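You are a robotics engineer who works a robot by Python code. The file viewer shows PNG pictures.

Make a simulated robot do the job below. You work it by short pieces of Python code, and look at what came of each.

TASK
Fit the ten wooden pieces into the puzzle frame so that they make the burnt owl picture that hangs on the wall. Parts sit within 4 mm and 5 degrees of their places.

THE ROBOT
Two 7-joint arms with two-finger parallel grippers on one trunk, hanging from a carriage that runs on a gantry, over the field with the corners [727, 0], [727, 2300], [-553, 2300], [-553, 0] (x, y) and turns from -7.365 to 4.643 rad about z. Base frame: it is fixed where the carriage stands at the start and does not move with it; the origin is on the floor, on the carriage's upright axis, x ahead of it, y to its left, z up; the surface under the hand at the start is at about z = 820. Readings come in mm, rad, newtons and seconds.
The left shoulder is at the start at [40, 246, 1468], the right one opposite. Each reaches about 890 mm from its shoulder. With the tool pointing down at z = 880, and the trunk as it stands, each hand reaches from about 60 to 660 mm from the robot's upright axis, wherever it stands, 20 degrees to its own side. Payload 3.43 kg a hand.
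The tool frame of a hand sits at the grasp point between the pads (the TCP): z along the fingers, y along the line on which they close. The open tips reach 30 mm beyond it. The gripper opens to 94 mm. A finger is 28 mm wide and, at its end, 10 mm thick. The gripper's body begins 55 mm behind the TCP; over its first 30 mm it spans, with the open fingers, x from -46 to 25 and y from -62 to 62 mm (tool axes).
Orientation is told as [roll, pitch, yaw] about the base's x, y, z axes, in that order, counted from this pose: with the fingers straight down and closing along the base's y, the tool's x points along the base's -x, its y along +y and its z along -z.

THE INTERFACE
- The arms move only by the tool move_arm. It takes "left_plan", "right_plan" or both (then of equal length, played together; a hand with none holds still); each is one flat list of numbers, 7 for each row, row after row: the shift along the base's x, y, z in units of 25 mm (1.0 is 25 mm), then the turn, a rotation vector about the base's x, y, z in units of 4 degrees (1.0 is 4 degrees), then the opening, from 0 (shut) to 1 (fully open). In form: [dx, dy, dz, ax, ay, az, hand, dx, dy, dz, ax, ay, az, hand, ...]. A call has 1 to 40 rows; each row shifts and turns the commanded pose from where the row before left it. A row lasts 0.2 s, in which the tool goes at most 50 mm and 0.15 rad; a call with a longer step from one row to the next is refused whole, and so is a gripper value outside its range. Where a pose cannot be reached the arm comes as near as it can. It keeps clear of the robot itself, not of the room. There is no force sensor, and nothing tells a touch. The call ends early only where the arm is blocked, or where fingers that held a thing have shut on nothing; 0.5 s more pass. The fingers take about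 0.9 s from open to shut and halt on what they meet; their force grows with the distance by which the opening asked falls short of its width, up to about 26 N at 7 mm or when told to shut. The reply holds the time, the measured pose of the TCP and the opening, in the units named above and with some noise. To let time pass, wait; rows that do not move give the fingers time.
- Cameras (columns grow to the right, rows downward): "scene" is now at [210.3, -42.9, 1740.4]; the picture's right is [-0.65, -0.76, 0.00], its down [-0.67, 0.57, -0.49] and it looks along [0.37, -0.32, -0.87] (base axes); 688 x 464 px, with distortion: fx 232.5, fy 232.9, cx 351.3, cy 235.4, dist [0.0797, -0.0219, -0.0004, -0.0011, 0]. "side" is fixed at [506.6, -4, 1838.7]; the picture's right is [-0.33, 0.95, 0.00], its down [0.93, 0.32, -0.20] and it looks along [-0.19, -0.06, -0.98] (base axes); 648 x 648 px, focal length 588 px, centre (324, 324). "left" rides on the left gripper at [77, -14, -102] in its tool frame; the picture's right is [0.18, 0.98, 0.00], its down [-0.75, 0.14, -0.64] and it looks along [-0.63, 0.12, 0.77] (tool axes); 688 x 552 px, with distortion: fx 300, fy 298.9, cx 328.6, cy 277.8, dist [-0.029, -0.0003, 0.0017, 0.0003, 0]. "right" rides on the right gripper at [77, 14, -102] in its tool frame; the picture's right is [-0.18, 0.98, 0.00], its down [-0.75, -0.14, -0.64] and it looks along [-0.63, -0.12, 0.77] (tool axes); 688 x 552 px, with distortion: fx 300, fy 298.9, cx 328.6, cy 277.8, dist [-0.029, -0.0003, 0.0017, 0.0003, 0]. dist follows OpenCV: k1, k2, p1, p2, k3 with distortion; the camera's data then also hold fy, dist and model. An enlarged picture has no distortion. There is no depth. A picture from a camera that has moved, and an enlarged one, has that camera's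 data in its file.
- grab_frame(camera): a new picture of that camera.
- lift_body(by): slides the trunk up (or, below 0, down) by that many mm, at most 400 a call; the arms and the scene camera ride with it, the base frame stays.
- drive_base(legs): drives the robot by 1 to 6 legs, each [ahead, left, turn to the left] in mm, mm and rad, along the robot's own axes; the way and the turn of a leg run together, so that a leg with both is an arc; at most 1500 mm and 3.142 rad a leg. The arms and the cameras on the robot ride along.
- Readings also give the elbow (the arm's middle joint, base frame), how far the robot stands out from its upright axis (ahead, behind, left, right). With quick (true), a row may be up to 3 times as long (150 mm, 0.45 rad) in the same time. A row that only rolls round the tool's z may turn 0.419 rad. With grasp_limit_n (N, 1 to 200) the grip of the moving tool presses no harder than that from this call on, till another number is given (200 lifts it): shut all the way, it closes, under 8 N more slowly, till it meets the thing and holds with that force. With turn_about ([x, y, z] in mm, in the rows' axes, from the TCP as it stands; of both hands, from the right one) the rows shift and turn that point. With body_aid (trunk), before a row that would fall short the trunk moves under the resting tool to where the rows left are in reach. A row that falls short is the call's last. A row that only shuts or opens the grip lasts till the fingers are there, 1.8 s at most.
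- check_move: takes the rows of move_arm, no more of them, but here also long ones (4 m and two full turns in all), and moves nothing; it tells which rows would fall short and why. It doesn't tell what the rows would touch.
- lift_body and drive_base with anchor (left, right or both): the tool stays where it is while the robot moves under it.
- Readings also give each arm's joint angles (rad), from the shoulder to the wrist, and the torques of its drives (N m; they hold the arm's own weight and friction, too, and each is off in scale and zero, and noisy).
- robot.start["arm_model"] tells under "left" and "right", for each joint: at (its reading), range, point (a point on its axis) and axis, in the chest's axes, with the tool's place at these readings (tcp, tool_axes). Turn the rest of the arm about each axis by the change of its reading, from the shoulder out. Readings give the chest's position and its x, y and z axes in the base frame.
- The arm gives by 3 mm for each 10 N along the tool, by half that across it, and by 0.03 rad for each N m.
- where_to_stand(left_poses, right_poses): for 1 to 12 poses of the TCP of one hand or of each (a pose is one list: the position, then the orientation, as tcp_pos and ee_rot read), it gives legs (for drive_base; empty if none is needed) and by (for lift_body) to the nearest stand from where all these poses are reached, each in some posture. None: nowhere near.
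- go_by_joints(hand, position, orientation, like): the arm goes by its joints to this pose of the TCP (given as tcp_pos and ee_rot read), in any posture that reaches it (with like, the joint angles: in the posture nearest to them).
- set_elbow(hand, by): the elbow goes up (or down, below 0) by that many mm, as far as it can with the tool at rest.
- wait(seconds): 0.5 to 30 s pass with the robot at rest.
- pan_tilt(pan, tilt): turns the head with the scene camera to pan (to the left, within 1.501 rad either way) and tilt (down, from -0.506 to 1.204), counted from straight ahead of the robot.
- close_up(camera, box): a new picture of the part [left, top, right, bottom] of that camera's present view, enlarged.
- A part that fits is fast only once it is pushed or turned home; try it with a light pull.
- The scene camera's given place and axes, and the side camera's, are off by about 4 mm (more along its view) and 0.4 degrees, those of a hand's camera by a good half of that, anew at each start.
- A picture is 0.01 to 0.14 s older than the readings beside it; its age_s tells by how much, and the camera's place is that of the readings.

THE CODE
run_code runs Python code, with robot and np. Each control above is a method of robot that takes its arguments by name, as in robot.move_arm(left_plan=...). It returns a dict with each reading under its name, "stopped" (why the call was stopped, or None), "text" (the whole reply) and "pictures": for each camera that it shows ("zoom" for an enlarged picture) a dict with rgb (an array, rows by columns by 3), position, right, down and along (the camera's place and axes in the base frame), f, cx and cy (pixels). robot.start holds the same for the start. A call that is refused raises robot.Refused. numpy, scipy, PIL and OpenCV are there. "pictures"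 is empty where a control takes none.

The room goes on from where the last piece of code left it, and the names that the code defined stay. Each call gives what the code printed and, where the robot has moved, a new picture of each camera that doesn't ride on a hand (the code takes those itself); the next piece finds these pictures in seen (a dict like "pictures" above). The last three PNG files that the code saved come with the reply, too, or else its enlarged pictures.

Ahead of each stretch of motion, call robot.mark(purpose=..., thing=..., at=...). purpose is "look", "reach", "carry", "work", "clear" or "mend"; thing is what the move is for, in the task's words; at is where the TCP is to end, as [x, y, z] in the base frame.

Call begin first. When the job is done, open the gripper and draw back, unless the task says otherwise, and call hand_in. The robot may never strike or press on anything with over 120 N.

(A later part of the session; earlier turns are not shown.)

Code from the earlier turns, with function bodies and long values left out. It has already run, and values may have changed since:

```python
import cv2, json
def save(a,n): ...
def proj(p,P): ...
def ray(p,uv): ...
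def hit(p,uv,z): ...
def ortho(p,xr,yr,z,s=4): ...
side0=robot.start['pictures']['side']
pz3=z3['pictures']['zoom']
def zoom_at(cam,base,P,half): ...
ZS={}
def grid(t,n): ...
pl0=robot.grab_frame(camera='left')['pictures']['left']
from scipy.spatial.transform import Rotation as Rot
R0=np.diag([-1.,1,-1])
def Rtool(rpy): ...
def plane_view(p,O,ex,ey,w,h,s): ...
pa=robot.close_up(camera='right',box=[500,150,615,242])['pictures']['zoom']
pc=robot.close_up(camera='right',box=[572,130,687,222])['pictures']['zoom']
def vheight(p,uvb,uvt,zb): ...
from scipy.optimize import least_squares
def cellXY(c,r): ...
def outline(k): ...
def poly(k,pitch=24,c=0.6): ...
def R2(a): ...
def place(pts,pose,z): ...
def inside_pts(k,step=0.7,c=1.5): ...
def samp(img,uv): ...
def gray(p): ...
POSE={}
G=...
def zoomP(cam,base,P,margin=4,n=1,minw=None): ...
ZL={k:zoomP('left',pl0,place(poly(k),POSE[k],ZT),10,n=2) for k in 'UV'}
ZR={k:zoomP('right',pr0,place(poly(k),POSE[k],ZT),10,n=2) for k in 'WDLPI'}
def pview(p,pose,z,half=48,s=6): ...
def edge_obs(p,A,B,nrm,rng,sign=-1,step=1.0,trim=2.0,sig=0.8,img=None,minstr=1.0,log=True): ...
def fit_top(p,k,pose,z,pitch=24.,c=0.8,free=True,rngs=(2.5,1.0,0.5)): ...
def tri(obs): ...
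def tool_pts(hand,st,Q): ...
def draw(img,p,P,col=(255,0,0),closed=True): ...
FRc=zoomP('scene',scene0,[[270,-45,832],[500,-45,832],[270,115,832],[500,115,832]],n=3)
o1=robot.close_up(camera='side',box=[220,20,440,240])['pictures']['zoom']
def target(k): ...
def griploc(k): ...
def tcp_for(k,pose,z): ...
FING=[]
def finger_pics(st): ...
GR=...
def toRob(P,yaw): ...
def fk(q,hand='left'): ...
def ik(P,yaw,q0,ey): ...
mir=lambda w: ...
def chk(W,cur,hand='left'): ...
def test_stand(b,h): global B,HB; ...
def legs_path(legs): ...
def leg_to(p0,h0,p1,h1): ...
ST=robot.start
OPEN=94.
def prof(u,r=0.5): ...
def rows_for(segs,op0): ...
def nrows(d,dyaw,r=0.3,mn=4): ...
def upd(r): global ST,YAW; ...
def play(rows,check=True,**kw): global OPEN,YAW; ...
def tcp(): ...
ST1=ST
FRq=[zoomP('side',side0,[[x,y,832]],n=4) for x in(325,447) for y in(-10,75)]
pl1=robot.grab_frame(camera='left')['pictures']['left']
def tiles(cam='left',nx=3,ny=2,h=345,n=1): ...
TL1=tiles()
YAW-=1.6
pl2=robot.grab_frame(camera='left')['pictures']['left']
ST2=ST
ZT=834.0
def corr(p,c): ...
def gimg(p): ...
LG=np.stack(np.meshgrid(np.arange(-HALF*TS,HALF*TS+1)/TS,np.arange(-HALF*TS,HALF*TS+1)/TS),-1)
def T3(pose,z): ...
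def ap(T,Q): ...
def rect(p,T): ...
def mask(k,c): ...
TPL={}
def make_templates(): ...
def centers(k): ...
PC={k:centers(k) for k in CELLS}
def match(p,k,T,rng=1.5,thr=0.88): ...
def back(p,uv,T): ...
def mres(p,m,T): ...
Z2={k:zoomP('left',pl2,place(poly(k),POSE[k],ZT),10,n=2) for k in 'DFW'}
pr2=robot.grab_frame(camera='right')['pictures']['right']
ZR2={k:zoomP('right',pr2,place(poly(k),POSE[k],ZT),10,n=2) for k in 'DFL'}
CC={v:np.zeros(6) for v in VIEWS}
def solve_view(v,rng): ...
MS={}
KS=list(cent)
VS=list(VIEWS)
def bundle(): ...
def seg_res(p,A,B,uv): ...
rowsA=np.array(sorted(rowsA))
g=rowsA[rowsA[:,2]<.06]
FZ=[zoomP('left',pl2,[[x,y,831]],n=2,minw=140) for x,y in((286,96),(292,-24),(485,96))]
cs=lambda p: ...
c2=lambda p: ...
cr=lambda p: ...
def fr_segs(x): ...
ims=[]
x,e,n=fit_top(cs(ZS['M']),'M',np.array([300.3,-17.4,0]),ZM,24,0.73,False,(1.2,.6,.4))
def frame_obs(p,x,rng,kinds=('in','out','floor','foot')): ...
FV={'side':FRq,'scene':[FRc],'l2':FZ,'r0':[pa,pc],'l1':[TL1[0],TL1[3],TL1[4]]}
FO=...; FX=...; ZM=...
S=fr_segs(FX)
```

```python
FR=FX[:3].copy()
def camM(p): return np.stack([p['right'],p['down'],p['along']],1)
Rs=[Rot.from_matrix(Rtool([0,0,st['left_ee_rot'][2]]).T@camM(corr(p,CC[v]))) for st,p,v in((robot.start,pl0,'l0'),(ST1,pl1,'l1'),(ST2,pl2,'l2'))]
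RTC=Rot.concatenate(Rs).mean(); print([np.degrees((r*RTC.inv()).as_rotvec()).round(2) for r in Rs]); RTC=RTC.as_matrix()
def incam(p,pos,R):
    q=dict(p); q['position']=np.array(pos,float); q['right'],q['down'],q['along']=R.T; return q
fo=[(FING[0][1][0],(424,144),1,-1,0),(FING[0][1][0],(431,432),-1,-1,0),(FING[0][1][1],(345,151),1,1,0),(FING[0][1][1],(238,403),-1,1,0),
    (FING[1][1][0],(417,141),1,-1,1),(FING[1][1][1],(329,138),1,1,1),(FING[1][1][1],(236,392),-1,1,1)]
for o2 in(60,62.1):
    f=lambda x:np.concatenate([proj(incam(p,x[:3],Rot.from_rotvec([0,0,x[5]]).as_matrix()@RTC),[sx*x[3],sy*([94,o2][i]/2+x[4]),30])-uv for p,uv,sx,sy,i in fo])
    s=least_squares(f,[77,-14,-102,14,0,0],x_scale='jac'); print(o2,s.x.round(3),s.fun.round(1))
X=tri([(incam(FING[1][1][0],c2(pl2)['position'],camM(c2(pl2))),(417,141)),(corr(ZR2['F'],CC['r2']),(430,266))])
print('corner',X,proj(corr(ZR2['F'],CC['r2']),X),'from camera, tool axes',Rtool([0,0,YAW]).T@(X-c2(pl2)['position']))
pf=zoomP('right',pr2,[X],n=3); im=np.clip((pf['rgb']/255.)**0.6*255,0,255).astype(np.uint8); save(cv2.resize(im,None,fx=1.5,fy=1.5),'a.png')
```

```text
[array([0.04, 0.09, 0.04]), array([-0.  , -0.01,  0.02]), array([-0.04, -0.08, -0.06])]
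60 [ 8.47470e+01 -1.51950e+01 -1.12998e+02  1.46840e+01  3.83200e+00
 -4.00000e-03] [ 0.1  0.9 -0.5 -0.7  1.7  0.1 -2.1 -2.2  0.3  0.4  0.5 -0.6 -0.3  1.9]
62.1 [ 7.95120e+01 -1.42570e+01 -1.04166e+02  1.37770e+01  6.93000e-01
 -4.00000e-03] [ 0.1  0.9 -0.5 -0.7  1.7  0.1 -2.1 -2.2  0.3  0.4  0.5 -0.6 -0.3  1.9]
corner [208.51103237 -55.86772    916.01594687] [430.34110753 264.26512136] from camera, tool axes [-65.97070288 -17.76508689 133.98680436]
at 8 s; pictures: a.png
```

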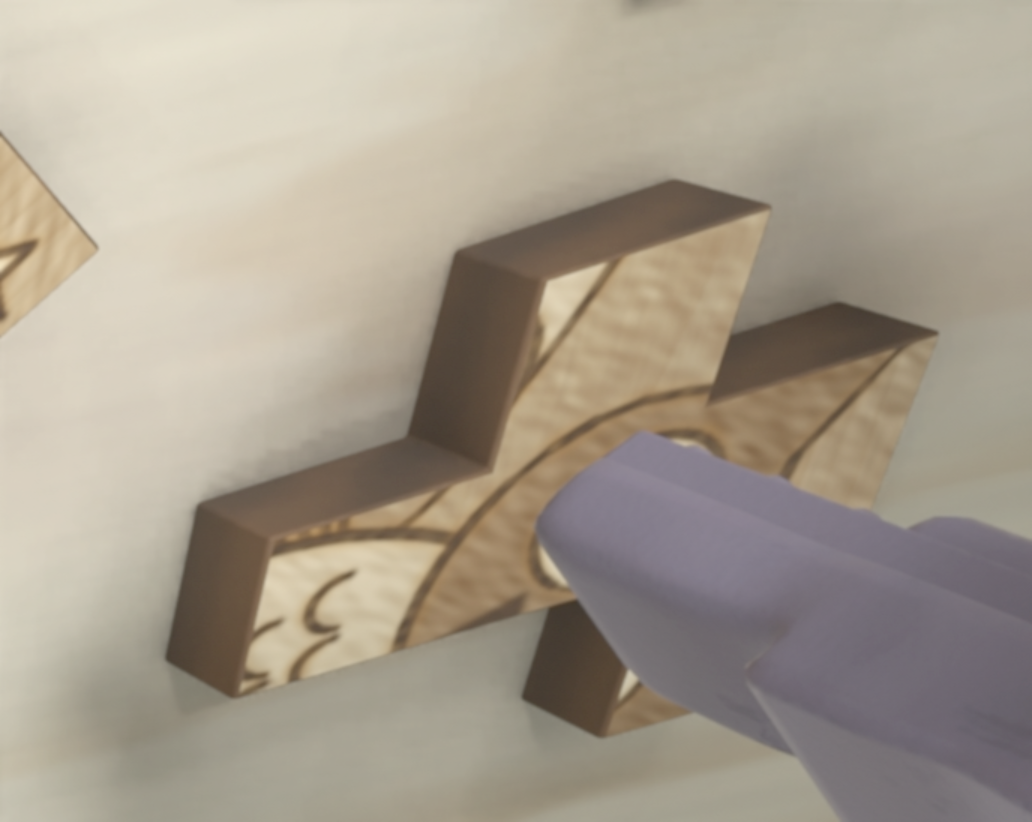

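```python
PTC=np.array([79.5,-14.26,-104.1]); RTC=Rot.from_rotvec([0,0,-0.004]).as_matrix()@RTC
OBJ={k:T3(POSE[k],ZT) for k in KS}; OBJ['M']=T3(POSE['M'],ZM)
def Ttool(P,rpy): T=np.eye(4); T[:3,:3]=Rtool(rpy); T[:3,3]=P; return T
def rpy_of(T,tool=True):
    e=Rot.from_matrix(T[:3,:3]@(R0 if tool else np.eye(3))).as_euler('xyz')
    if tool: e[2]+=2*np.pi*round((YAW-e[2])/(2*np.pi))
    return e
def oncam(p,T): return incam(p,ap(T,PTC),T[:3,:3]@RTC)
def nudge(T,c): Q=T.copy(); Q[:3,:3]=Rot.from_rotvec(c[3:6]).as_matrix()@T[:3,:3]; Q[:3,3]+=c[:3]; return Q
def seen_pts(base,P):
    P=np.asarray(P); ok=(P-base['position'])@base['along']>20; uv=proj(base,P)
    return ok&(uv[:,0]>3)&(uv[:,0]<685)&(uv[:,1]>3)&(uv[:,1]<np.clip(303+(uv[:,0]-145)*0.125,303,350))&(np.linalg.norm(P-base['position'],axis=1)<380)
def shots(base,k,T,fine=False):
    P=ap(T,np.array([LG[i,j] for i,j in PC[k]])); ok=seen_pts(base,P)
    if ok.sum()<3: return []
    P=P[ok]; P=np.concatenate([P+d for d in([7,7,0],[-7,7,0],[7,-7,0],[-7,-7,0])]); P=P[seen_pts(base,P)]
    if len(P)<3: return []
    p=zoomP('left',base,P,6,n=2); gimg(p); return [p]
def frame_shots(base,nmax=5):
    P=np.concatenate([A+np.linspace(0,1,40)[:,None]*(Bb-A) for nm,i,A,Bb in fr_segs(FX) if nm in('in','out')]); P=P[seen_pts(base,P)]; out=[]
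    while len(P)>6 and len(out)<nmax:
        uv=proj(base,P); near=(np.abs(uv[:,None]-uv[None])<[105,82]).all(2); i=near.sum(1).argmax()
        out.append(zoomP('left',base,P[near[i]],8,minw=170)); P=P[~near[i]]
    return out
DOFF=np.zeros(3); LOG=[]
def locate(skip=(),use=None,frame=True,verbose=True):
    """the tool's pose from the hand camera"""
    global TT,BASE,SH,FSH,DOFF
    e0=np.array(ST['left_ee_rot'])+[0,0,-0.004]; T0=Ttool(tcp(),e0); T=nudge(T0,np.r_[DOFF,0,0,0])
    BASE=robot.grab_frame(camera='left')['pictures']['left']; b=oncam(BASE,T)
    SH=[(p,k) for k in (use or OBJ) if k not in skip for p in shots(b,k,OBJ[k])]; FSH=frame_shots(b) if frame else []
    c=np.r_[DOFF,0,0,0]
    for rng in(5,1.5,0.7):
        T=nudge(T0,c); ms=[(p,k,match(oncam(p,T),k,OBJ[k],rng,.86)) for p,k in SH]; ms=[m for m in ms if m[2] is not None]
        fo=[(p,frame_obs(oncam(p,T),FX,min(rng,3)*.8)) for p in FSH] if (rng<5 or not ms) else []; S=fr_segs(FX)
        def f(c):
            T=nudge(T0,c); r=[mres(oncam(p,T),m,OBJ[k]) for p,k,m in ms]
            r+=[.5*seg_res(oncam(p,T),S[j][2],S[j][3],uv) for p,ob in fo for j,uv in ob]
            return np.concatenate(r+[np.tile(np.r_[c[:3]*.008,c[3:]*10],16)])
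        s=least_squares(f,c,loss='cauchy',f_scale=rng/8,x_scale=[1,1,1,.005,.005,.005]); c=s.x
    TT=nudge(T0,c); sd=np.sqrt(np.diag(np.linalg.inv(s.jac.T@s.jac)))*.1
    if verbose: print('tool',TT[:3,3].round(2),np.degrees(rpy_of(TT)).round(2),'minus reading',c[:3].round(1),np.degrees(c[3:]).round(2),'sd',sd[:3].round(2),
      [(k,len(m[0]),round(float(np.median(np.abs(mres(oncam(p,TT),m,OBJ[k])))),3)) for p,k,m in ms],[(S[j][0],S[j][1],len(uv),round(float(np.median(seg_res(oncam(p,TT),S[j][2],S[j][3],uv))),2)) for p,ob in fo for j,uv in ob])
    LOG.append((CMD.copy(),np.r_[TT[:3,3],rpy_of(TT)],ST))
    return TT
CMD=np.zeros(4)
_play=play
def play(rows,check=True,**kw):
    global CMD
    r=_play(rows,check,**kw); a=np.asarray(rows); CMD=CMD+np.r_[a[:,:3].sum(0)*25,np.radians(4*a[:,5].sum())]; return r
T=locate(); CMD=np.r_[T[:3,3],rpy_of(T)[2]]; LOG[-1]=(CMD.copy(),)+LOG[-1][1:]
g,ya=tcp_for('D',POSE['D'],ZT-6.5+30); d=np.r_[g,ya]-CMD; print(g,d)
play(rows_for([([d[0],d[1],0,d[3],0],0,4),([0,0,d[2],0,0],0,8)],OPEN))
T=locate(); print('err',(T[:3,3]-g).round(2),np.degrees(rpy_of(T)[2]-ya))
save(BASE['rgb'],'a.png')
```

```text
tool [241.57 -45.34 946.06] [ 4.000e-02 -7.000e-02 -4.922e+01] minus reading [-1.2  0.4 -0.4] [-0.14  0.06  0.06] sd [0.02 0.02 0.02] [('W', 45, 0.008), ('D', 21, 0.019), ('F', 56, 0.013), ('O', 4, 0.048), ('M', 5, 0.011)] [('in', 0, 6, 0.12), ('in', 1, 39, -0.05), ('out', 0, 30, -0.0), ('out', 1, 30, 0.02), ('floor', 1, 40, 0.02), ('foot', 3, 23, -0.04), ('in', 2, 52, 0.04), ('out', 2, 67, -0.04), ('foot', 3, 56, -0.03), ('in', 1, 59, -0.07), ('in', 2, 50, 0.07), ('out', 1, 61, 0.02), ('out', 2, 52, -0.0), ('floor', 1, 59, 0.02)]
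[189.68358056 -69.02154914 857.5       ] [-5.18881318e+01 -2.36811442e+01 -8.85646656e+01  3.13346554e-02]
t 9.4 tcp [190.0, -68.7, 855.2] rot [0.005, 0.0, -0.82] open 62.1 stopped None q [-0.101, 0.037, -0.946, 1.518, 0.424, -1.422, 1.332] chest [233.5, 176.7, 1468.5]
tool [189.14 -68.32 856.94] [ 3.100e-01  1.000e-02 -4.729e+01] minus reading [-0.9  0.4  1.7] [ 0.02 -0.01 -0.07] sd [0.23 0.21 0.34] [('M', 8, 0.016)] [('in', 0, 22, 0.09), ('foot', 3, 54, -0.01), ('foot', 3, 42, 0.0)]
err [-0.54  0.71 -0.56] 0.1343397943405535
at 9 s; pictures: scene, side, a.png
```

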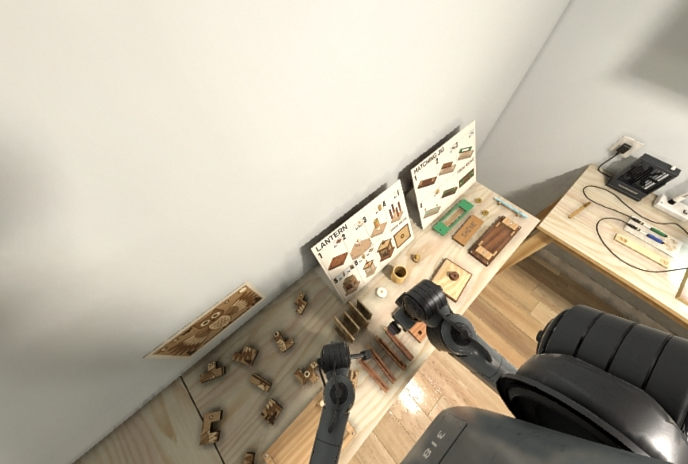

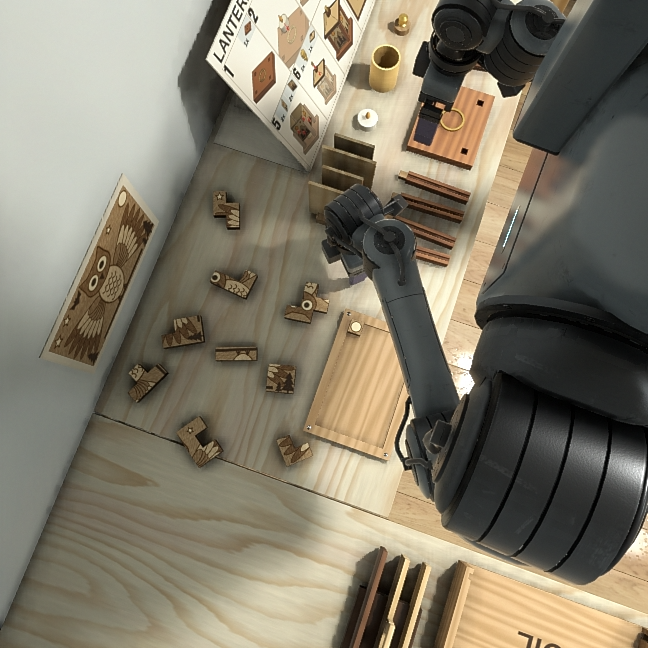

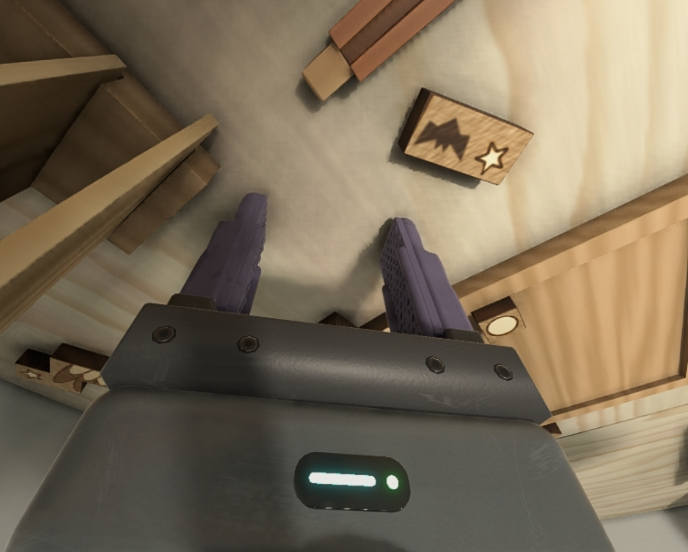

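```python
b=oncam(BASE,TT); print(hit(b,[[432,92],[534,133],[497,184],[405,152]],834).round(1))
print(ST['text'])
pr3=robot.grab_frame(camera='right')['pictures']['right']
a=robot.close_up(camera='right',box=[430,40,688,247])['pictures']['zoom']['rgb']
c=robot.close_up(camera='left',box=[380,60,560,204])['pictures']['zoom']['rgb']
save(np.hstack([pr2['rgb'],pr3['rgb']]),'a.png'); save(np.hstack([a[:540],c[:540]]),'b.png')
print(rows_for([([d[0],d[1],0,d[3],0],0,4),([0,0,d[2],0,0],0,8)],OPEN).round(3), OPEN)
```

```text
[[ 1.616e+02  6.000e-01  8.340e+02]
 [ 1.991e+02  2.790e+01  8.340e+02]
 [ 2.119e+02  8.900e+00  8.340e+02]
 [ 1.751e+02 -1.770e+01  8.340e+02]]
time_s: 9.4
left_tcp_pos: [190.0, -68.7, 855.2]
left_ee_rot: [0.005, 0.0, -0.82]
left_opening: 62.1
left_joint angles: [-0.101, 0.037, -0.946, 1.518, 0.424, -1.422, 1.332]
left_joint torques: [5.27, -6.69, -1.72, 7.32, -0.18, 0.07, 0.01]
left_elbow: [464.7, 139.5, 1127.9]
right_tcp_pos: [-26.5, -9.2, 1040.2]
right_ee_rot: [-0.001, -0.001, -1.626]
right_opening: 94.0
right_joint angles: [-0.712, 0.133, -0.086, 2.482, 0.229, -1.766, -0.073]
right_joint torques: [-2.15, 1.12, 0.53, 8.06, 0.02, 0.03, -0.06]
right_elbow: [-43.5, 348.8, 1194.8]
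left joints allow a turn about the tool's z of: [6.283, -1.222]
trunk travel left (down, up): [-781.0, 0.0]
robot x, y, heading: [231.9, 174.0, -1.626]
stands out: [302.0, 227.0, 318.0, 345.0]
chest position: [233.5, 176.7, 1468.5]
chest axes: [[-0.0564, -0.9984, 0.0], [0.9984, -0.0564, 0.0], [0.0, 0.0, 1.0]]
head pan, tilt: [-0.707, 1.063]
[[-0.238 -0.109 -0.077  0.     0.     0.052  0.638]
 [-0.8   -0.365 -0.33   0.     0.     0.173  0.638]
 [-0.8   -0.365 -0.599  0.     0.     0.173  0.638]
 [-0.238 -0.109 -0.766  0.     0.     0.052  0.638]
 [ 0.     0.    -0.766  0.     0.     0.     0.638]
 [ 0.     0.    -0.599  0.     0.     0.     0.638]
 [ 0.     0.    -0.33   0.     0.     0.     0.638]
 [ 0.     0.    -0.077  0.     0.     0.     0.638]] 60.0
at 9 s; pictures: a.png, b.png
```

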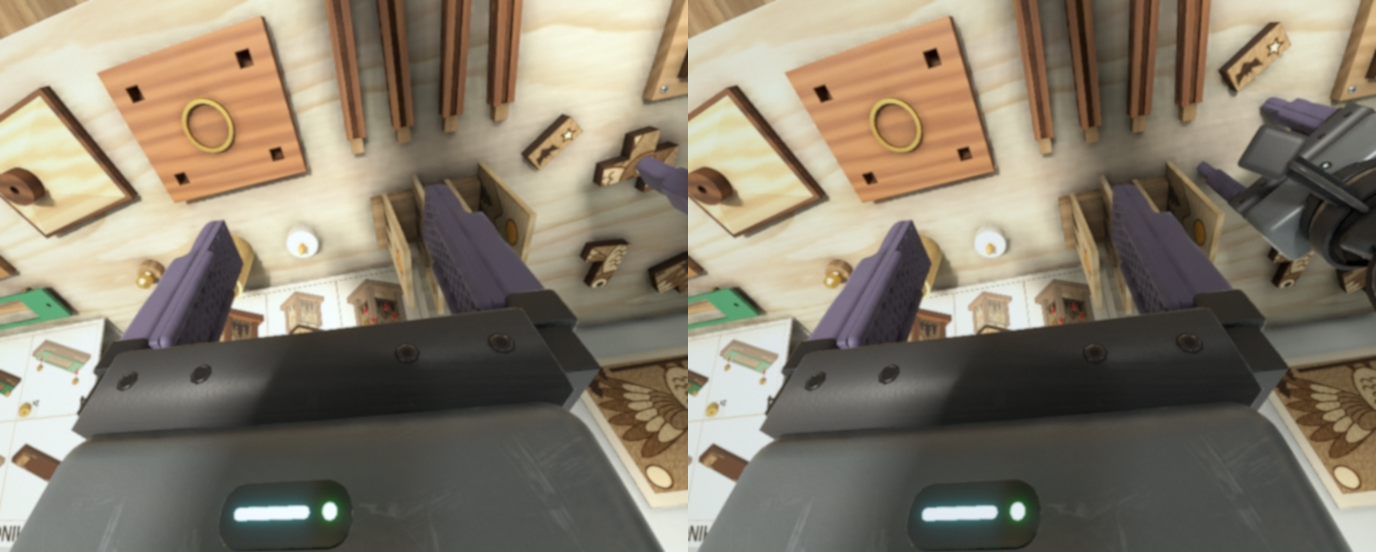

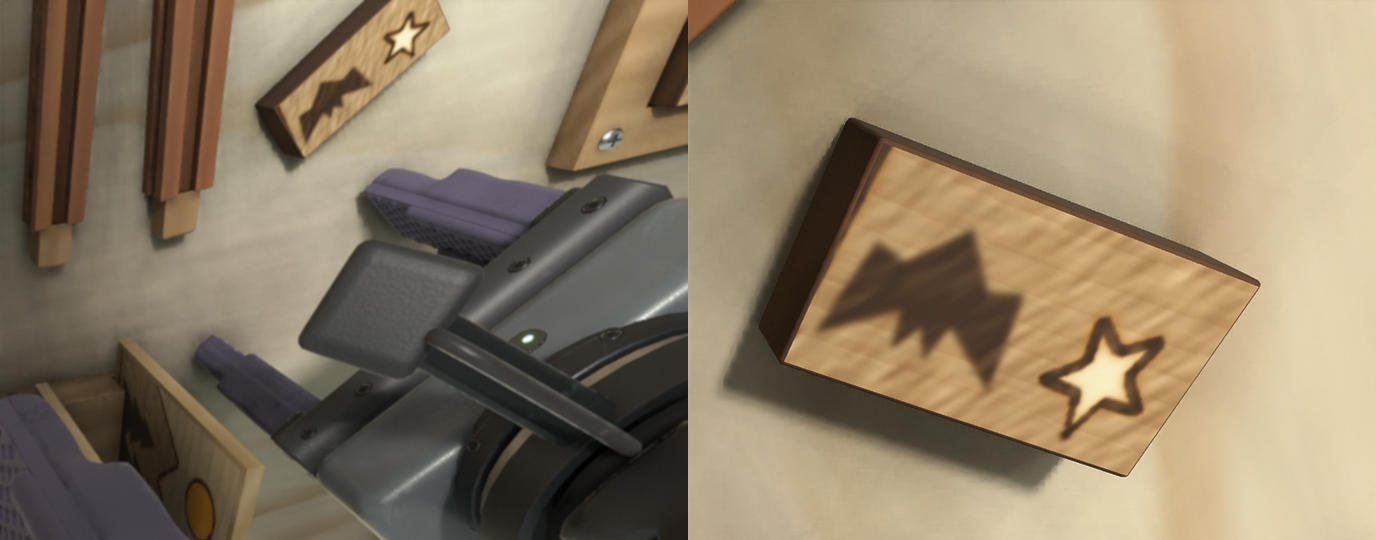

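```python
def pose_of(T): return np.r_[T[:2,3],np.arctan2(T[1,0],T[0,0])]
def find(k,ps,pose,z,rngs=(5,1.5,.7),thr=.86):
    """planar pose of piece k in calibrated pictures ps"""
    x=np.array(pose,float)
    for rng in rngs:
        ms=[(p,match(p,k,T3(x,z),rng,thr)) for p in ps]; ms=[m for m in ms if m[1] is not None]
        if sum(len(m[0]) for p,m in ms)<3: return None,0,0
        s=least_squares(lambda y:np.concatenate([mres(p,m,T3(y,z)) for p,m in ms]),x,loss='cauchy',f_scale=rng/8,x_scale=[1,1,.03]); x=s.x
    return x,len(s.fun)//2,round(float(np.median(np.abs(s.fun))),3)
ps=[oncam(p,TT) for p in shots(b,'D',T3([187,5,np.radians(36)],ZT))]
x,n,e=find('D',ps,[187,5,np.radians(36)],ZT); print(x,np.degrees(x[2]),n,e); POSE['D']=x; OBJ['D']=T3(x,ZT)
print('stick',tri([(b,(358,79)),(corr(pr3,CC['r2']),(516,102))]).round(1),hit(b,[[358,79],[457,0]],836).round(1))
def side_check(ks):
    for k in ks:
        z=OBJ[k][2,3]; p0=pose_of(OBJ[k]); p=zoomP('side',cs(side0),place(poly(k),p0,z),n=2); gimg(p)
        x,n,e=find(k,[cs(p)],p0,z)
        print(k,'hidden or not there' if x is None else ((x[:2]-p0[:2]).round(2),np.degrees(x[2]-p0[2]).round(2),n,e))
side_check(KS)
save(np.hstack([o1['rgb'],robot.close_up(camera='side',box=[220,20,440,240])['pictures']['zoom']['rgb']]),'a.png')
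```

```text
[187.56575218   4.73223458   0.63128299] 36.169851239697195 21 0.008
stick [141.2 -18.5 843.5] [[141.7 -19.1 836. ]
 [142.1  17.7 836. ]]
W (array([-0.01,  0.  ]), np.float64(0.0), 45, 0.007)
L (array([0.01, 0.01]), np.float64(-0.01), 45, 0.003)
D hidden or not there
F (array([ 0.03, -0.  ]), np.float64(0.01), 57, 0.008)
P (array([-0.01, -0.01]), np.float64(0.01), 61, 0.004)
I (array([0.03, 0.01]), np.float64(-0.02), 33, 0.004)
O (array([-0.  ,  0.01]), np.float64(-0.0), 49, 0.003)
T (array([ 0.01, -0.  ]), np.float64(0.01), 45, 0.004)
U (array([-0.01, -0.  ]), np.float64(-0.0), 57, 0.006)
V (array([-0., -0.]), np.float64(0.02), 33, 0.007)
at 9 s; pictures: a.png
```

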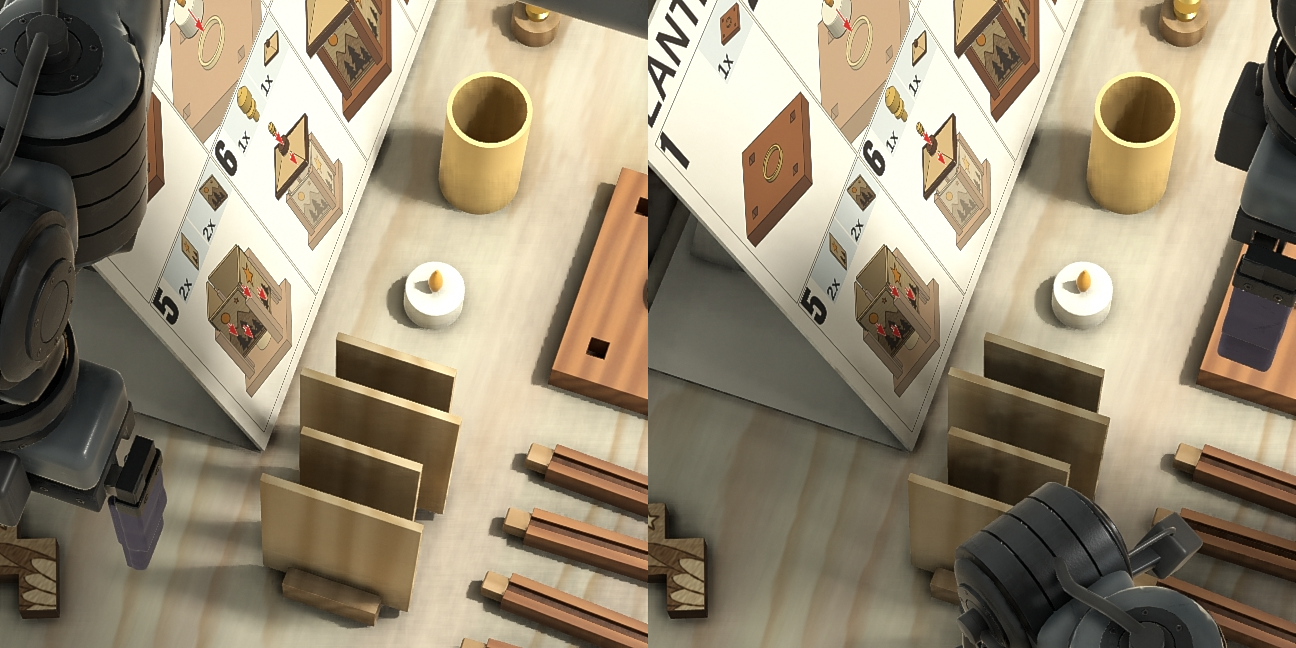

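```python
def here(): return np.r_[TT[:3,3],rpy_of(TT)[2]]
GR['D']=((1.5-1/24,-2/24),-90)
g,ya=tcp_for('D',POSE['D'],ZT-6.5+30); d=np.r_[g,ya]-here(); print(g,d)
robot.mark(purpose='mend',thing='wooden piece with the bat and star, which has shifted',at=[float(v) for v in g])
play(rows_for([([0,0,28,0,0],0,4),([d[0],d[1],0,d[3],0],2,5),([0,0,d[2]+14-28,0,0],5,3)],OPEN))
T=locate(); print('err',(T[:3,3]-g).round(2),np.degrees(rpy_of(T)[2]-ya))
save(BASE['rgb'],'a.png')
```

```text
[189.55338509   3.7078736  857.5       ] [ 0.40967425 72.0243836   0.55819827 -0.11421079]
t 11.4 tcp [191.6, 1.0, 871.4] rot [-0.002, -0.006, -0.94] open 62.1 stopped None q [-0.122, 0.162, -1.166, 1.665, 0.487, -1.456, 1.375] chest [233.5, 176.7, 1468.5]
tool [190.75   2.74 872.12] [ -0.06  -0.23 -54.08] minus reading [-0.9  1.7  0.7] [0.12 0.02 0.01] sd [0.04 0.05 0.09] [('D', 21, 0.018)] [('in', 2, 79, 0.07), ('out', 2, 93, -0.08), ('foot', 3, 38, 0.0), ('in', 0, 5, -0.08), ('foot', 3, 25, 0.06), ('in', 1, 34, -0.06), ('in', 2, 80, 0.03), ('out', 1, 43, 0.03), ('out', 2, 81, -0.04), ('floor', 1, 34, 0.03)]
err [ 1.19 -0.97 14.62] -0.2503533454004523
at 11 s; pictures: scene, side, a.png
```

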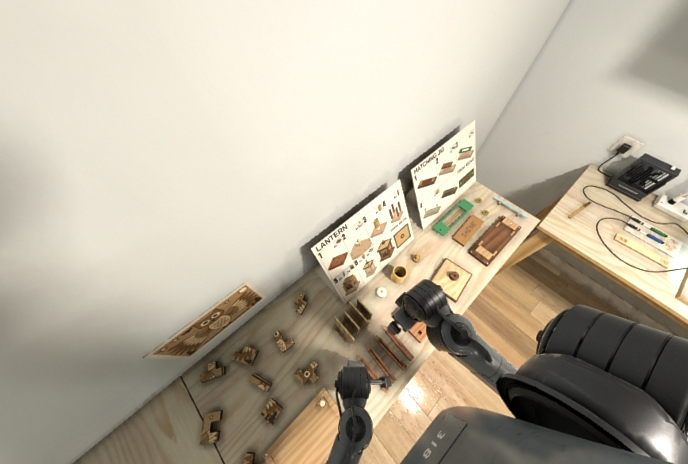

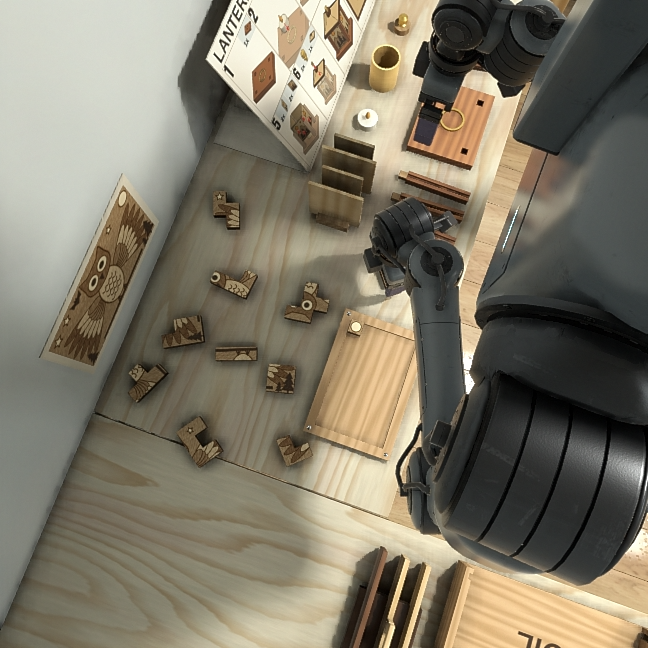

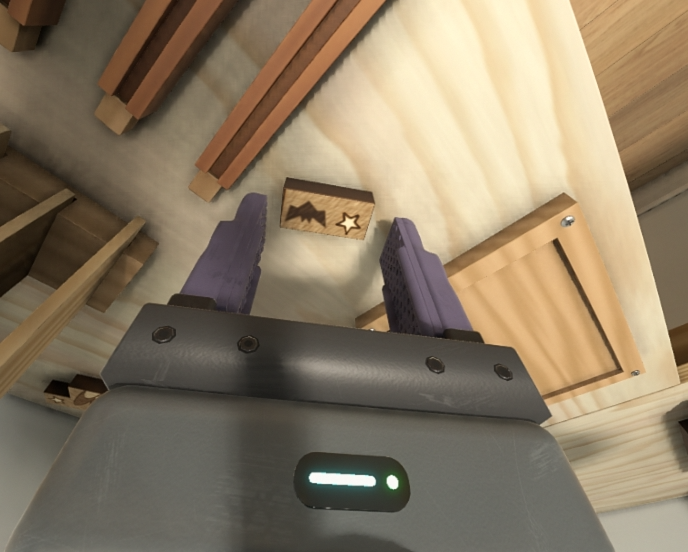

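```python
GR['D']=((1.5,-1/24),-90)
g,ya=tcp_for('D',POSE['D'],ZT-6.5+30); d=np.r_[g,ya]-(here()+CMD)/2; print(g,d,CMD)
robot.mark(purpose='reach',thing='wooden piece with the bat and star',at=[float(v) for v in g])
play(rows_for([([*d,0],0,4)],OPEN))
T=locate(); print('err',(T[:3,3]-g).round(2),np.degrees(rpy_of(T)[2]-ya))
def held(k,G0,zs=0.3,verbose=True):
    """pose of the held piece's top face in the tool frame"""
    global HSH
    I4=np.eye(4); base=robot.grab_frame(camera='left')['pictures']['left']; HSH=[oncam(p,I4) for p in shots(oncam(base,I4),k,G0)]; c=np.zeros(6)
    for rng in(4,1.2,.6):
        ms=[(p,match(p,k,nudge(G0,c),rng,.88)) for p in HSH]; ms=[m for m in ms if m[1] is not None]
        if not ms: print('piece not seen in the hand'); return None
        w=5 if rng>2 else 1
        s=least_squares(lambda c:np.concatenate([mres(p,m,nudge(G0,c)) for p,m in ms]+[w*np.r_[c[2]*.03/zs,c[3:5]*3]]),c,loss='cauchy',f_scale=rng/8,x_scale=[1,1,1,.02,.02,.02]); c=s.x
    G=nudge(G0,c)
    if verbose: print('held',k,G[:3,3].round(2),'rot',np.degrees(Rot.from_matrix(R0@G[:3,:3]).as_euler('xyz')).round(2),'moved',c[:3].round(2),np.degrees(c[3:]).round(2),'n',len(s.fun)//2,'res',np.median(np.abs(s.fun)).round(3))
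    return G
def grip(k,force=12):
    global G
    G0=np.linalg.inv(TT)@OBJ[k]
    play(np.array([[0,0,0,0,0,0,0.]]),check=False,grasp_limit_n=force)
    G=held(k,G0)
if np.abs(T[:3,3]-g).max()<1.5 and any(k=='D' for p,k in SH):
    grip('D'); save(HSH[0]['rgb'],'a.png')
```

```text
[188.15593315   3.92496361 857.5       ] [-2.26375038e+00  1.05597166e+00 -1.45882371e+01  3.35708095e-03] [190.09325481   3.00283447 872.05819827  -0.941858  ]
t 12.4 tcp [187.8, 2.7, 855.6] rot [0.002, -0.003, -0.93] open 62.1 stopped None q [-0.138, 0.136, -1.141, 1.607, 0.476, -1.412, 1.372] chest [233.5, 176.7, 1468.5]
tool [188.05   3.9  856.8 ] [  0.08  -0.24 -53.61] minus reading [0.2 1.2 1.2] [-0.08 -0.01 -0.09] sd [0.05 0.06 0.11] [('D', 21, 0.012)] [('in', 2, 79, 0.03), ('out', 2, 94, -0.07), ('foot', 3, 38, -0.02), ('foot', 3, 26, 0.0)]
err [-0.11 -0.02 -0.7 ] 0.22172966672826971
t 14.0 tcp [187.8, 2.7, 855.4] rot [0.002, -0.003, -0.93] open 46.8 stopped None q [-0.138, 0.136, -1.141, 1.606, 0.475, -1.41, 1.372] chest [233.5, 176.7, 1468.5]
held D [ 0.93  0.08 22.7 ] rot [ 3.800e-01 -4.000e-02  8.989e+01] moved [-0.12  0.01 -0.1 ] [-0.12  0.13 -0.11] n 20 res 0.007
at 14 s; pictures: scene, side, a.png
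```

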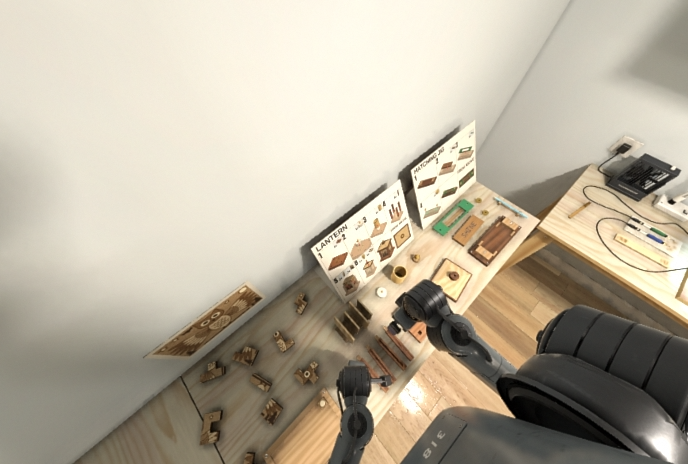

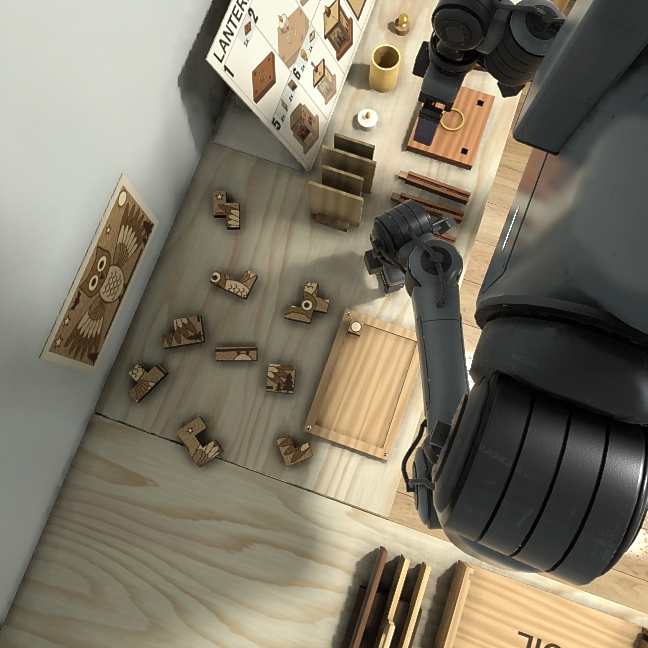

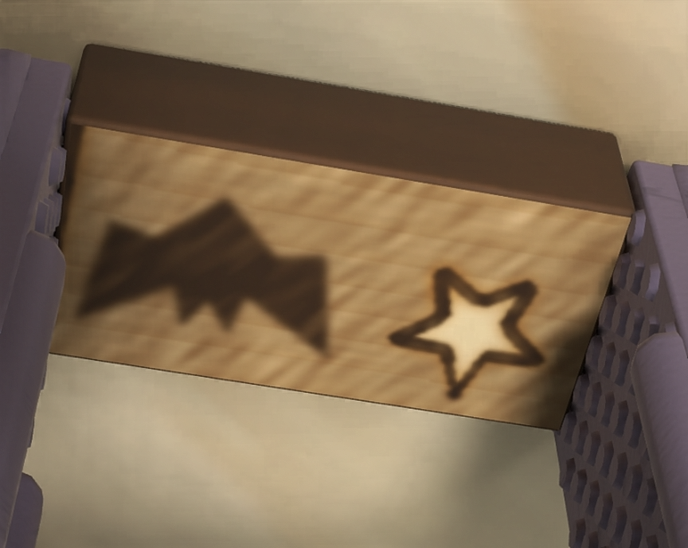

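```python
HP=14.0; ZF=828.0
def piece_now(k):
    T=TT@G; bot=ap(T,[0,0,-HP]); return np.r_[bot,np.arctan2(T[1,0],T[0,0])],T
def to_goal(k,goal,hover):
    """tool shift and turn that bring the held piece's underside to goal, hover mm above the floor"""
    c,T=piece_now(k); da=(goal[2]-c[3]+np.pi)%(2*np.pi)-np.pi; t=TT[:3,3]
    return np.r_[goal[:2]-(t[:2]+R2(da)@(c[:2]-t[:2])),ZF+hover-c[2],da]
def infr(pose,k): return np.r_[R2(-FR[2])@(pose[:2]-target(k)[:2]),np.degrees(pose[-1]-FR[2])].round(2)
PLACED=['M']
def dense(V):
    return np.concatenate([V[i]+np.linspace(0,1,25)[:,None]*(V[(i+1)%len(V)]-V[i]) for i in range(len(V))])
def gaps(k,pose,others=None):
    A=place(poly(k,24,.4),np.array([pose[0],pose[1],pose[-1]]),0)[:,:2]; out={}
    L=(A-FR[:2])@R2(FR[2]); g=min((96.4-np.abs(L[:,0])).min(),(60.4-np.abs(L[:,1])).min())
    if g<5: out['rim']=round(float(g),2)
    for o in (others or PLACED):
        if o==k: continue
        Bq=ap(OBJ[o],poly(o,24,.4))[:,:2]
        g=min(min(-cv2.pointPolygonTest(Y.astype(np.float32),(float(x),float(y)),True) for x,y in dense(X)) for X,Y in((A,Bq),(Bq,A)))
        if g<5: out[o]=round(g,2)
    return out
def report(k):
    c,T=piece_now(k); zb=ap(T,np.c_[poly(k),np.full(len(poly(k)),-HP)])[:,2]-ZF
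    print(k,'off its place',infr(c,k),'above floor',zb.min().round(2),zb.max().round(2),'tilt',np.degrees(rpy_of(T,False)[:2]).round(2),'gaps',gaps(k,c),'tool-cmd',(here()-CMD)[:3].round(2),np.degrees((here()-CMD)[3]).round(2))
def look(k):
    global G
    locate(skip=[k]); G1=held(k,G)
    if G1 is None: raise RuntimeError('piece lost')
    G=G1; report(k)
def carry(k,goal,hover,lift=36):
    d=to_goal(k,goal,hover); n=nrows(d[:2],d[3],.35,6); dn=4 if lift-d[2]<14 else 5
    play(rows_for([([0,0,lift,0,0],0,4),([d[0],d[1],0,d[3],0],2,n,.35),([0,0,d[2]-lift,0,0],n,dn)],0))
g,_=tcp_for('D',target('D'),864.7)
robot.mark(purpose='carry',thing='wooden piece with the bat and star',at=[float(v) for v in g])
carry('D',target('D'),10); look('D'); save(BASE['rgb'],'a.png')
```

```text
t 16.9 tcp [431.2, -20.2, 874.5] rot [0.004, 0.001, -1.571] open 46.8 stopped None q [-0.66, 0.211, -0.209, 2.0, -0.119, -1.314, 0.464] chest [234.3, 177.0, 1468.5]
tool [432.63 -19.74 875.64] [ 1.900e-01  4.000e-02 -9.031e+01] minus reading [1.4 0.5 1.1] [-0.01  0.04 -0.07] sd [0.03 0.02 0.02] [('F', 44, 0.013), ('O', 15, 0.049), ('V', 31, 0.008), ('M', 8, 0.031)] [('in', 0, 6, -0.15), ('in', 1, 32, -0.07), ('out', 0, 28, 0.06), ('out', 1, 25, 0.0), ('in', 0, 34, -0.09), ('in', 3, 12, -0.01), ('out', 0, 50, 0.12), ('out', 3, 21, -0.02), ('in', 1, 37, -0.07), ('out', 1, 36, 0.04), ('in', 0, 30, -0.13), ('out', 0, 35, 0.09), ('in', 3, 21, -0.02), ('out', 3, 10, -0.02)]
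held D [ 1.03  0.07 22.53] rot [ 0.32  0.17 89.84] moved [ 0.1  -0.01 -0.16] [ 0.21 -0.05  0.05] n 20 res 0.008
D off its place [ 0.35 -0.25 -0.27] above floor 11.03 11.19 tilt [ 0.37 -0.02] gaps {'rim': 0.44} tool-cmd [ 0.55 -0.68  0.28] -0.06
at 17 s; pictures: scene, side, a.png
```

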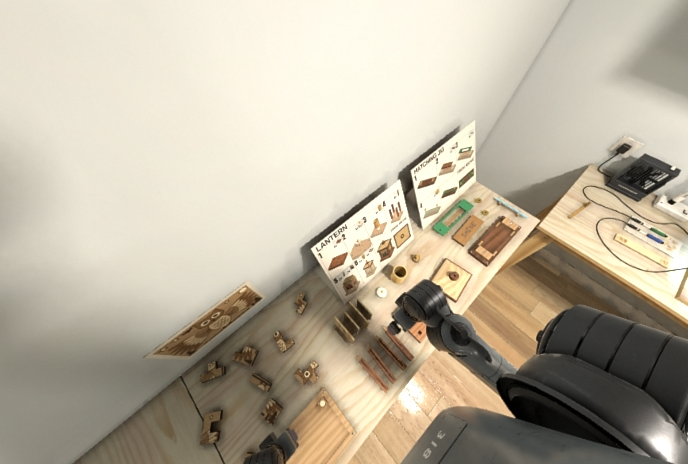

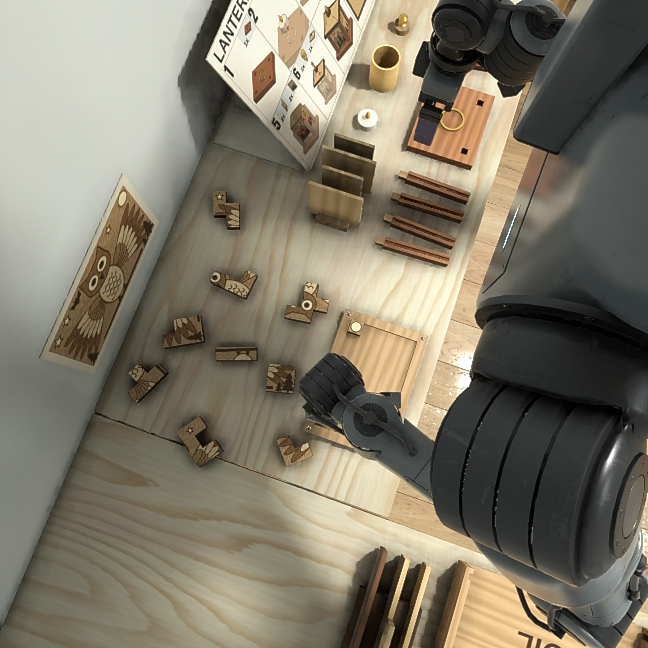

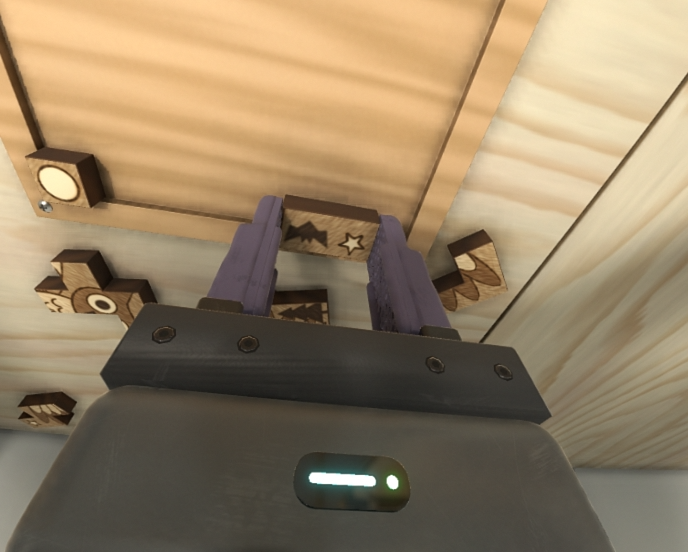

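```python
def lower(k,goal,hover=0.0,n=5,m=3):
    d=to_goal(k,goal,hover); print('shift',d[:3].round(2),np.degrees(d[3]).round(2))
    play(rows_for([([d[0],d[1],0,d[3],0],0,m),([0,0,d[2],0,0],0,n,.4)],0))
lower('D',target('D'),0.0,4,2); look('D'); save(BASE['rgb'],'a.png')
```

```text
shift [ -0.34   0.25 -11.11] 0.27
t 18.1 tcp [432.2, -19.4, 863.6] rot [0.005, 0.002, -1.562] open 46.8 stopped None q [-0.648, 0.213, -0.218, 1.963, -0.106, -1.29, 0.469] chest [234.3, 176.9, 1468.4]
tool [432.57 -19.38 864.76] [ 2.000e-01  7.000e-02 -8.976e+01] minus reading [0.4 0.  1.2] [-0.05  0.08 -0.03] sd [0.03 0.02 0.03] [('F', 37, 0.017), ('V', 31, 0.013), ('M', 8, 0.035)] [('in', 1, 34, -0.04), ('out', 0, 13, 0.09), ('out', 1, 37, 0.0), ('in', 0, 35, -0.1), ('in', 3, 9, -0.06), ('out', 0, 52, 0.09), ('out', 3, 11, 0.0), ('in', 0, 15, -0.13), ('out', 0, 27, 0.09), ('in', 1, 24, -0.04), ('out', 1, 23, 0.04)]
held D [ 1.05  0.06 22.5 ] rot [ 0.35  0.23 89.81] moved [ 0.02 -0.01 -0.04] [0.06 0.03 0.03] n 20 res 0.006
D off its place [0.26 0.16 0.26] above floor 0.17 0.36 tilt [0.42 0.03] gaps {'rim': 0.85} tool-cmd [ 0.83 -0.57  0.5 ] 0.22
at 18 s; pictures: scene, side, a.png
```

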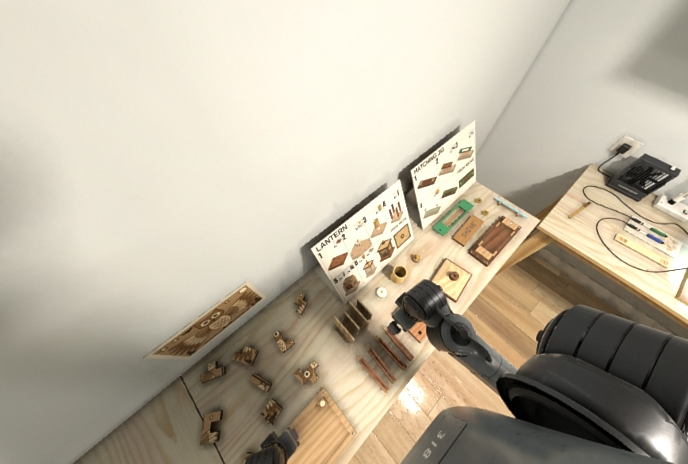

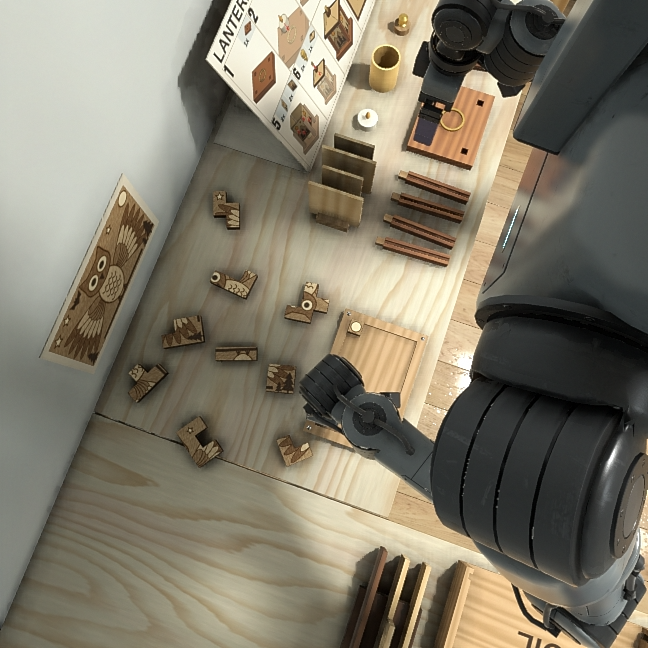

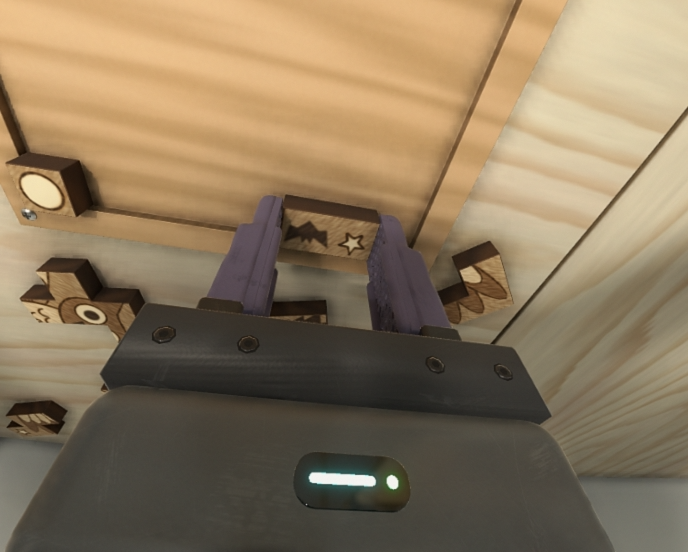

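```python
NAME={'D':'wooden piece with the bat and star','W':'wooden piece with the big star and upper left wing','P':'wooden piece with the left tree and wing tips','T':'wooden piece with the left wing root','F':'wooden piece with the left eye and ears',
'V':'wooden piece with the right wing tips','U':'wooden piece with the small star and right wing','O':'wooden piece with the two right trees','I':'wooden piece with the feet and branch','L':'wooden piece with the right eye and breast'}
def mark(pu,k,at): robot.mark(purpose=pu,thing=NAME[k],at=[round(float(v),1) for v in at[:3]])
def remeasure(ks):
    b=oncam(BASE,TT)
    for k in ks:
        ps=[oncam(p,TT) for p in shots(b,k,OBJ[k])]
        x,n,e=find(k,ps,pose_of(OBJ[k]),ZM,(3,1,.6)) if ps else (None,0,0)
        if x is None or n<6: print(k,'not seen'); continue
        OBJ[k]=T3(x,ZM); print(k,'lies at',infr(x,k),n,e,gaps(k,x))
def release(k,op,up=22):
    OBJ[k]=T3(piece_now(k)[0][[0,1,3]],ZM); mark('clear',k,here()[:3]+[0,0,up])
    play(np.vstack([[[0,0,0,0,0,0,op/94]],rows_for([([0,0,up,0,0],0,4)],op)]))
    if k not in PLACED: PLACED.append(k)
    locate(skip=[k]); remeasure([k])
BIAS=np.zeros(4)
def reach(k,op,depth=6.8,hover=14,up=12):
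    g,ya=tcp_for(k,pose_of(OBJ[k]),ZT-depth+30); d=np.r_[g+[0,0,hover],ya]-CMD; mark('reach',k,g)
    n=nrows(d[:2],d[3],.35,6)
    play(rows_for([([0,0,up,0,0],0,3),([d[0],d[1],0,d[3],0],0,n,.35),([0,0,0,0,op-OPEN],1,4),([0,0,d[2]-up,0,0],n-3,5)],OPEN))
    locate(frame=False); print('err',(here()-np.r_[g,ya])[:3].round(2),np.degrees(here()[3]-ya).round(2)); save(BASE['rgb'],'a.png')
def pick(k,depth=6.8,force=12):
    global G
    g,ya=tcp_for(k,pose_of(OBJ[k]),ZT-depth+30); d=np.r_[g,ya]-here()
    G0=np.linalg.inv(nudge(TT,np.r_[d[:3],0,0,d[3]]))@OBJ[k]
    play(np.vstack([rows_for([([d[0],d[1],0,d[3],0],0,2),([0,0,d[2],0,0],0,4)],OPEN),[[0,0,0,0,0,0,0]]]),grasp_limit_n=force)
    G=held(k,G0); save(HSH[0]['rgb'],'a.png')
release('D',62); side_check('W')
reach('W',62); side_check('D')
```

```text
t 19.8 tcp [429.4, -17.7, 885.7] rot [0.005, 0.001, -1.562] open 61.8 stopped None q [-0.674, 0.211, -0.209, 2.039, -0.112, -1.339, 0.468] chest [234.3, 176.9, 1468.4]
tool [431.16 -18.4  886.53] [ 1.900e-01  3.000e-02 -8.974e+01] minus reading [ 1.8 -0.7  0.8] [-0.03  0.09 -0.02] sd [0.03 0.03 0.02] [('F', 45, 0.01), ('O', 25, 0.019), ('V', 24, 0.008), ('M', 8, 0.017)] [('in', 0, 13, -0.1), ('in', 1, 28, -0.07), ('out', 0, 23, 0.1), ('out', 1, 26, 0.06), ('in', 0, 36, -0.1), ('in', 3, 14, 0.02), ('out', 0, 47, 0.12), ('out', 3, 27, 0.0), ('in', 1, 37, -0.08), ('out', 1, 37, 0.07), ('in', 3, 28, -0.03), ('out', 3, 17, -0.03), ('in', 0, 30, -0.1), ('out', 0, 25, 0.13)]
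D lies at [0.23 0.14 0.33] 21 0.004 {'rim': 0.81}
W (array([-0.01,  0.  ]), np.float64(0.0), 45, 0.006)
t 23.1 tcp [174.1, -309.8, 870.0] rot [0.0, -0.001, -2.772] open 61.8 stopped None q [0.501, -0.192, -0.572, 0.766, -0.412, -1.264, -0.159] chest [234.3, 176.9, 1468.4]
tool [ 173.63 -308.72  871.25] [-4.0000e-02 -2.0000e-02 -1.5904e+02] minus reading [-0.5  1.1  1.3] [ 0.05 -0.02  0.01] sd [0.09 0.08 0.2 ] [('W', 45, 0.009)] []
err [-0.04 -0.09 14.05] -0.13
D (array([-0.07,  0.02]), np.float64(0.05), 21, 0.004)
at 23 s; pictures: scene, side, a.png
```

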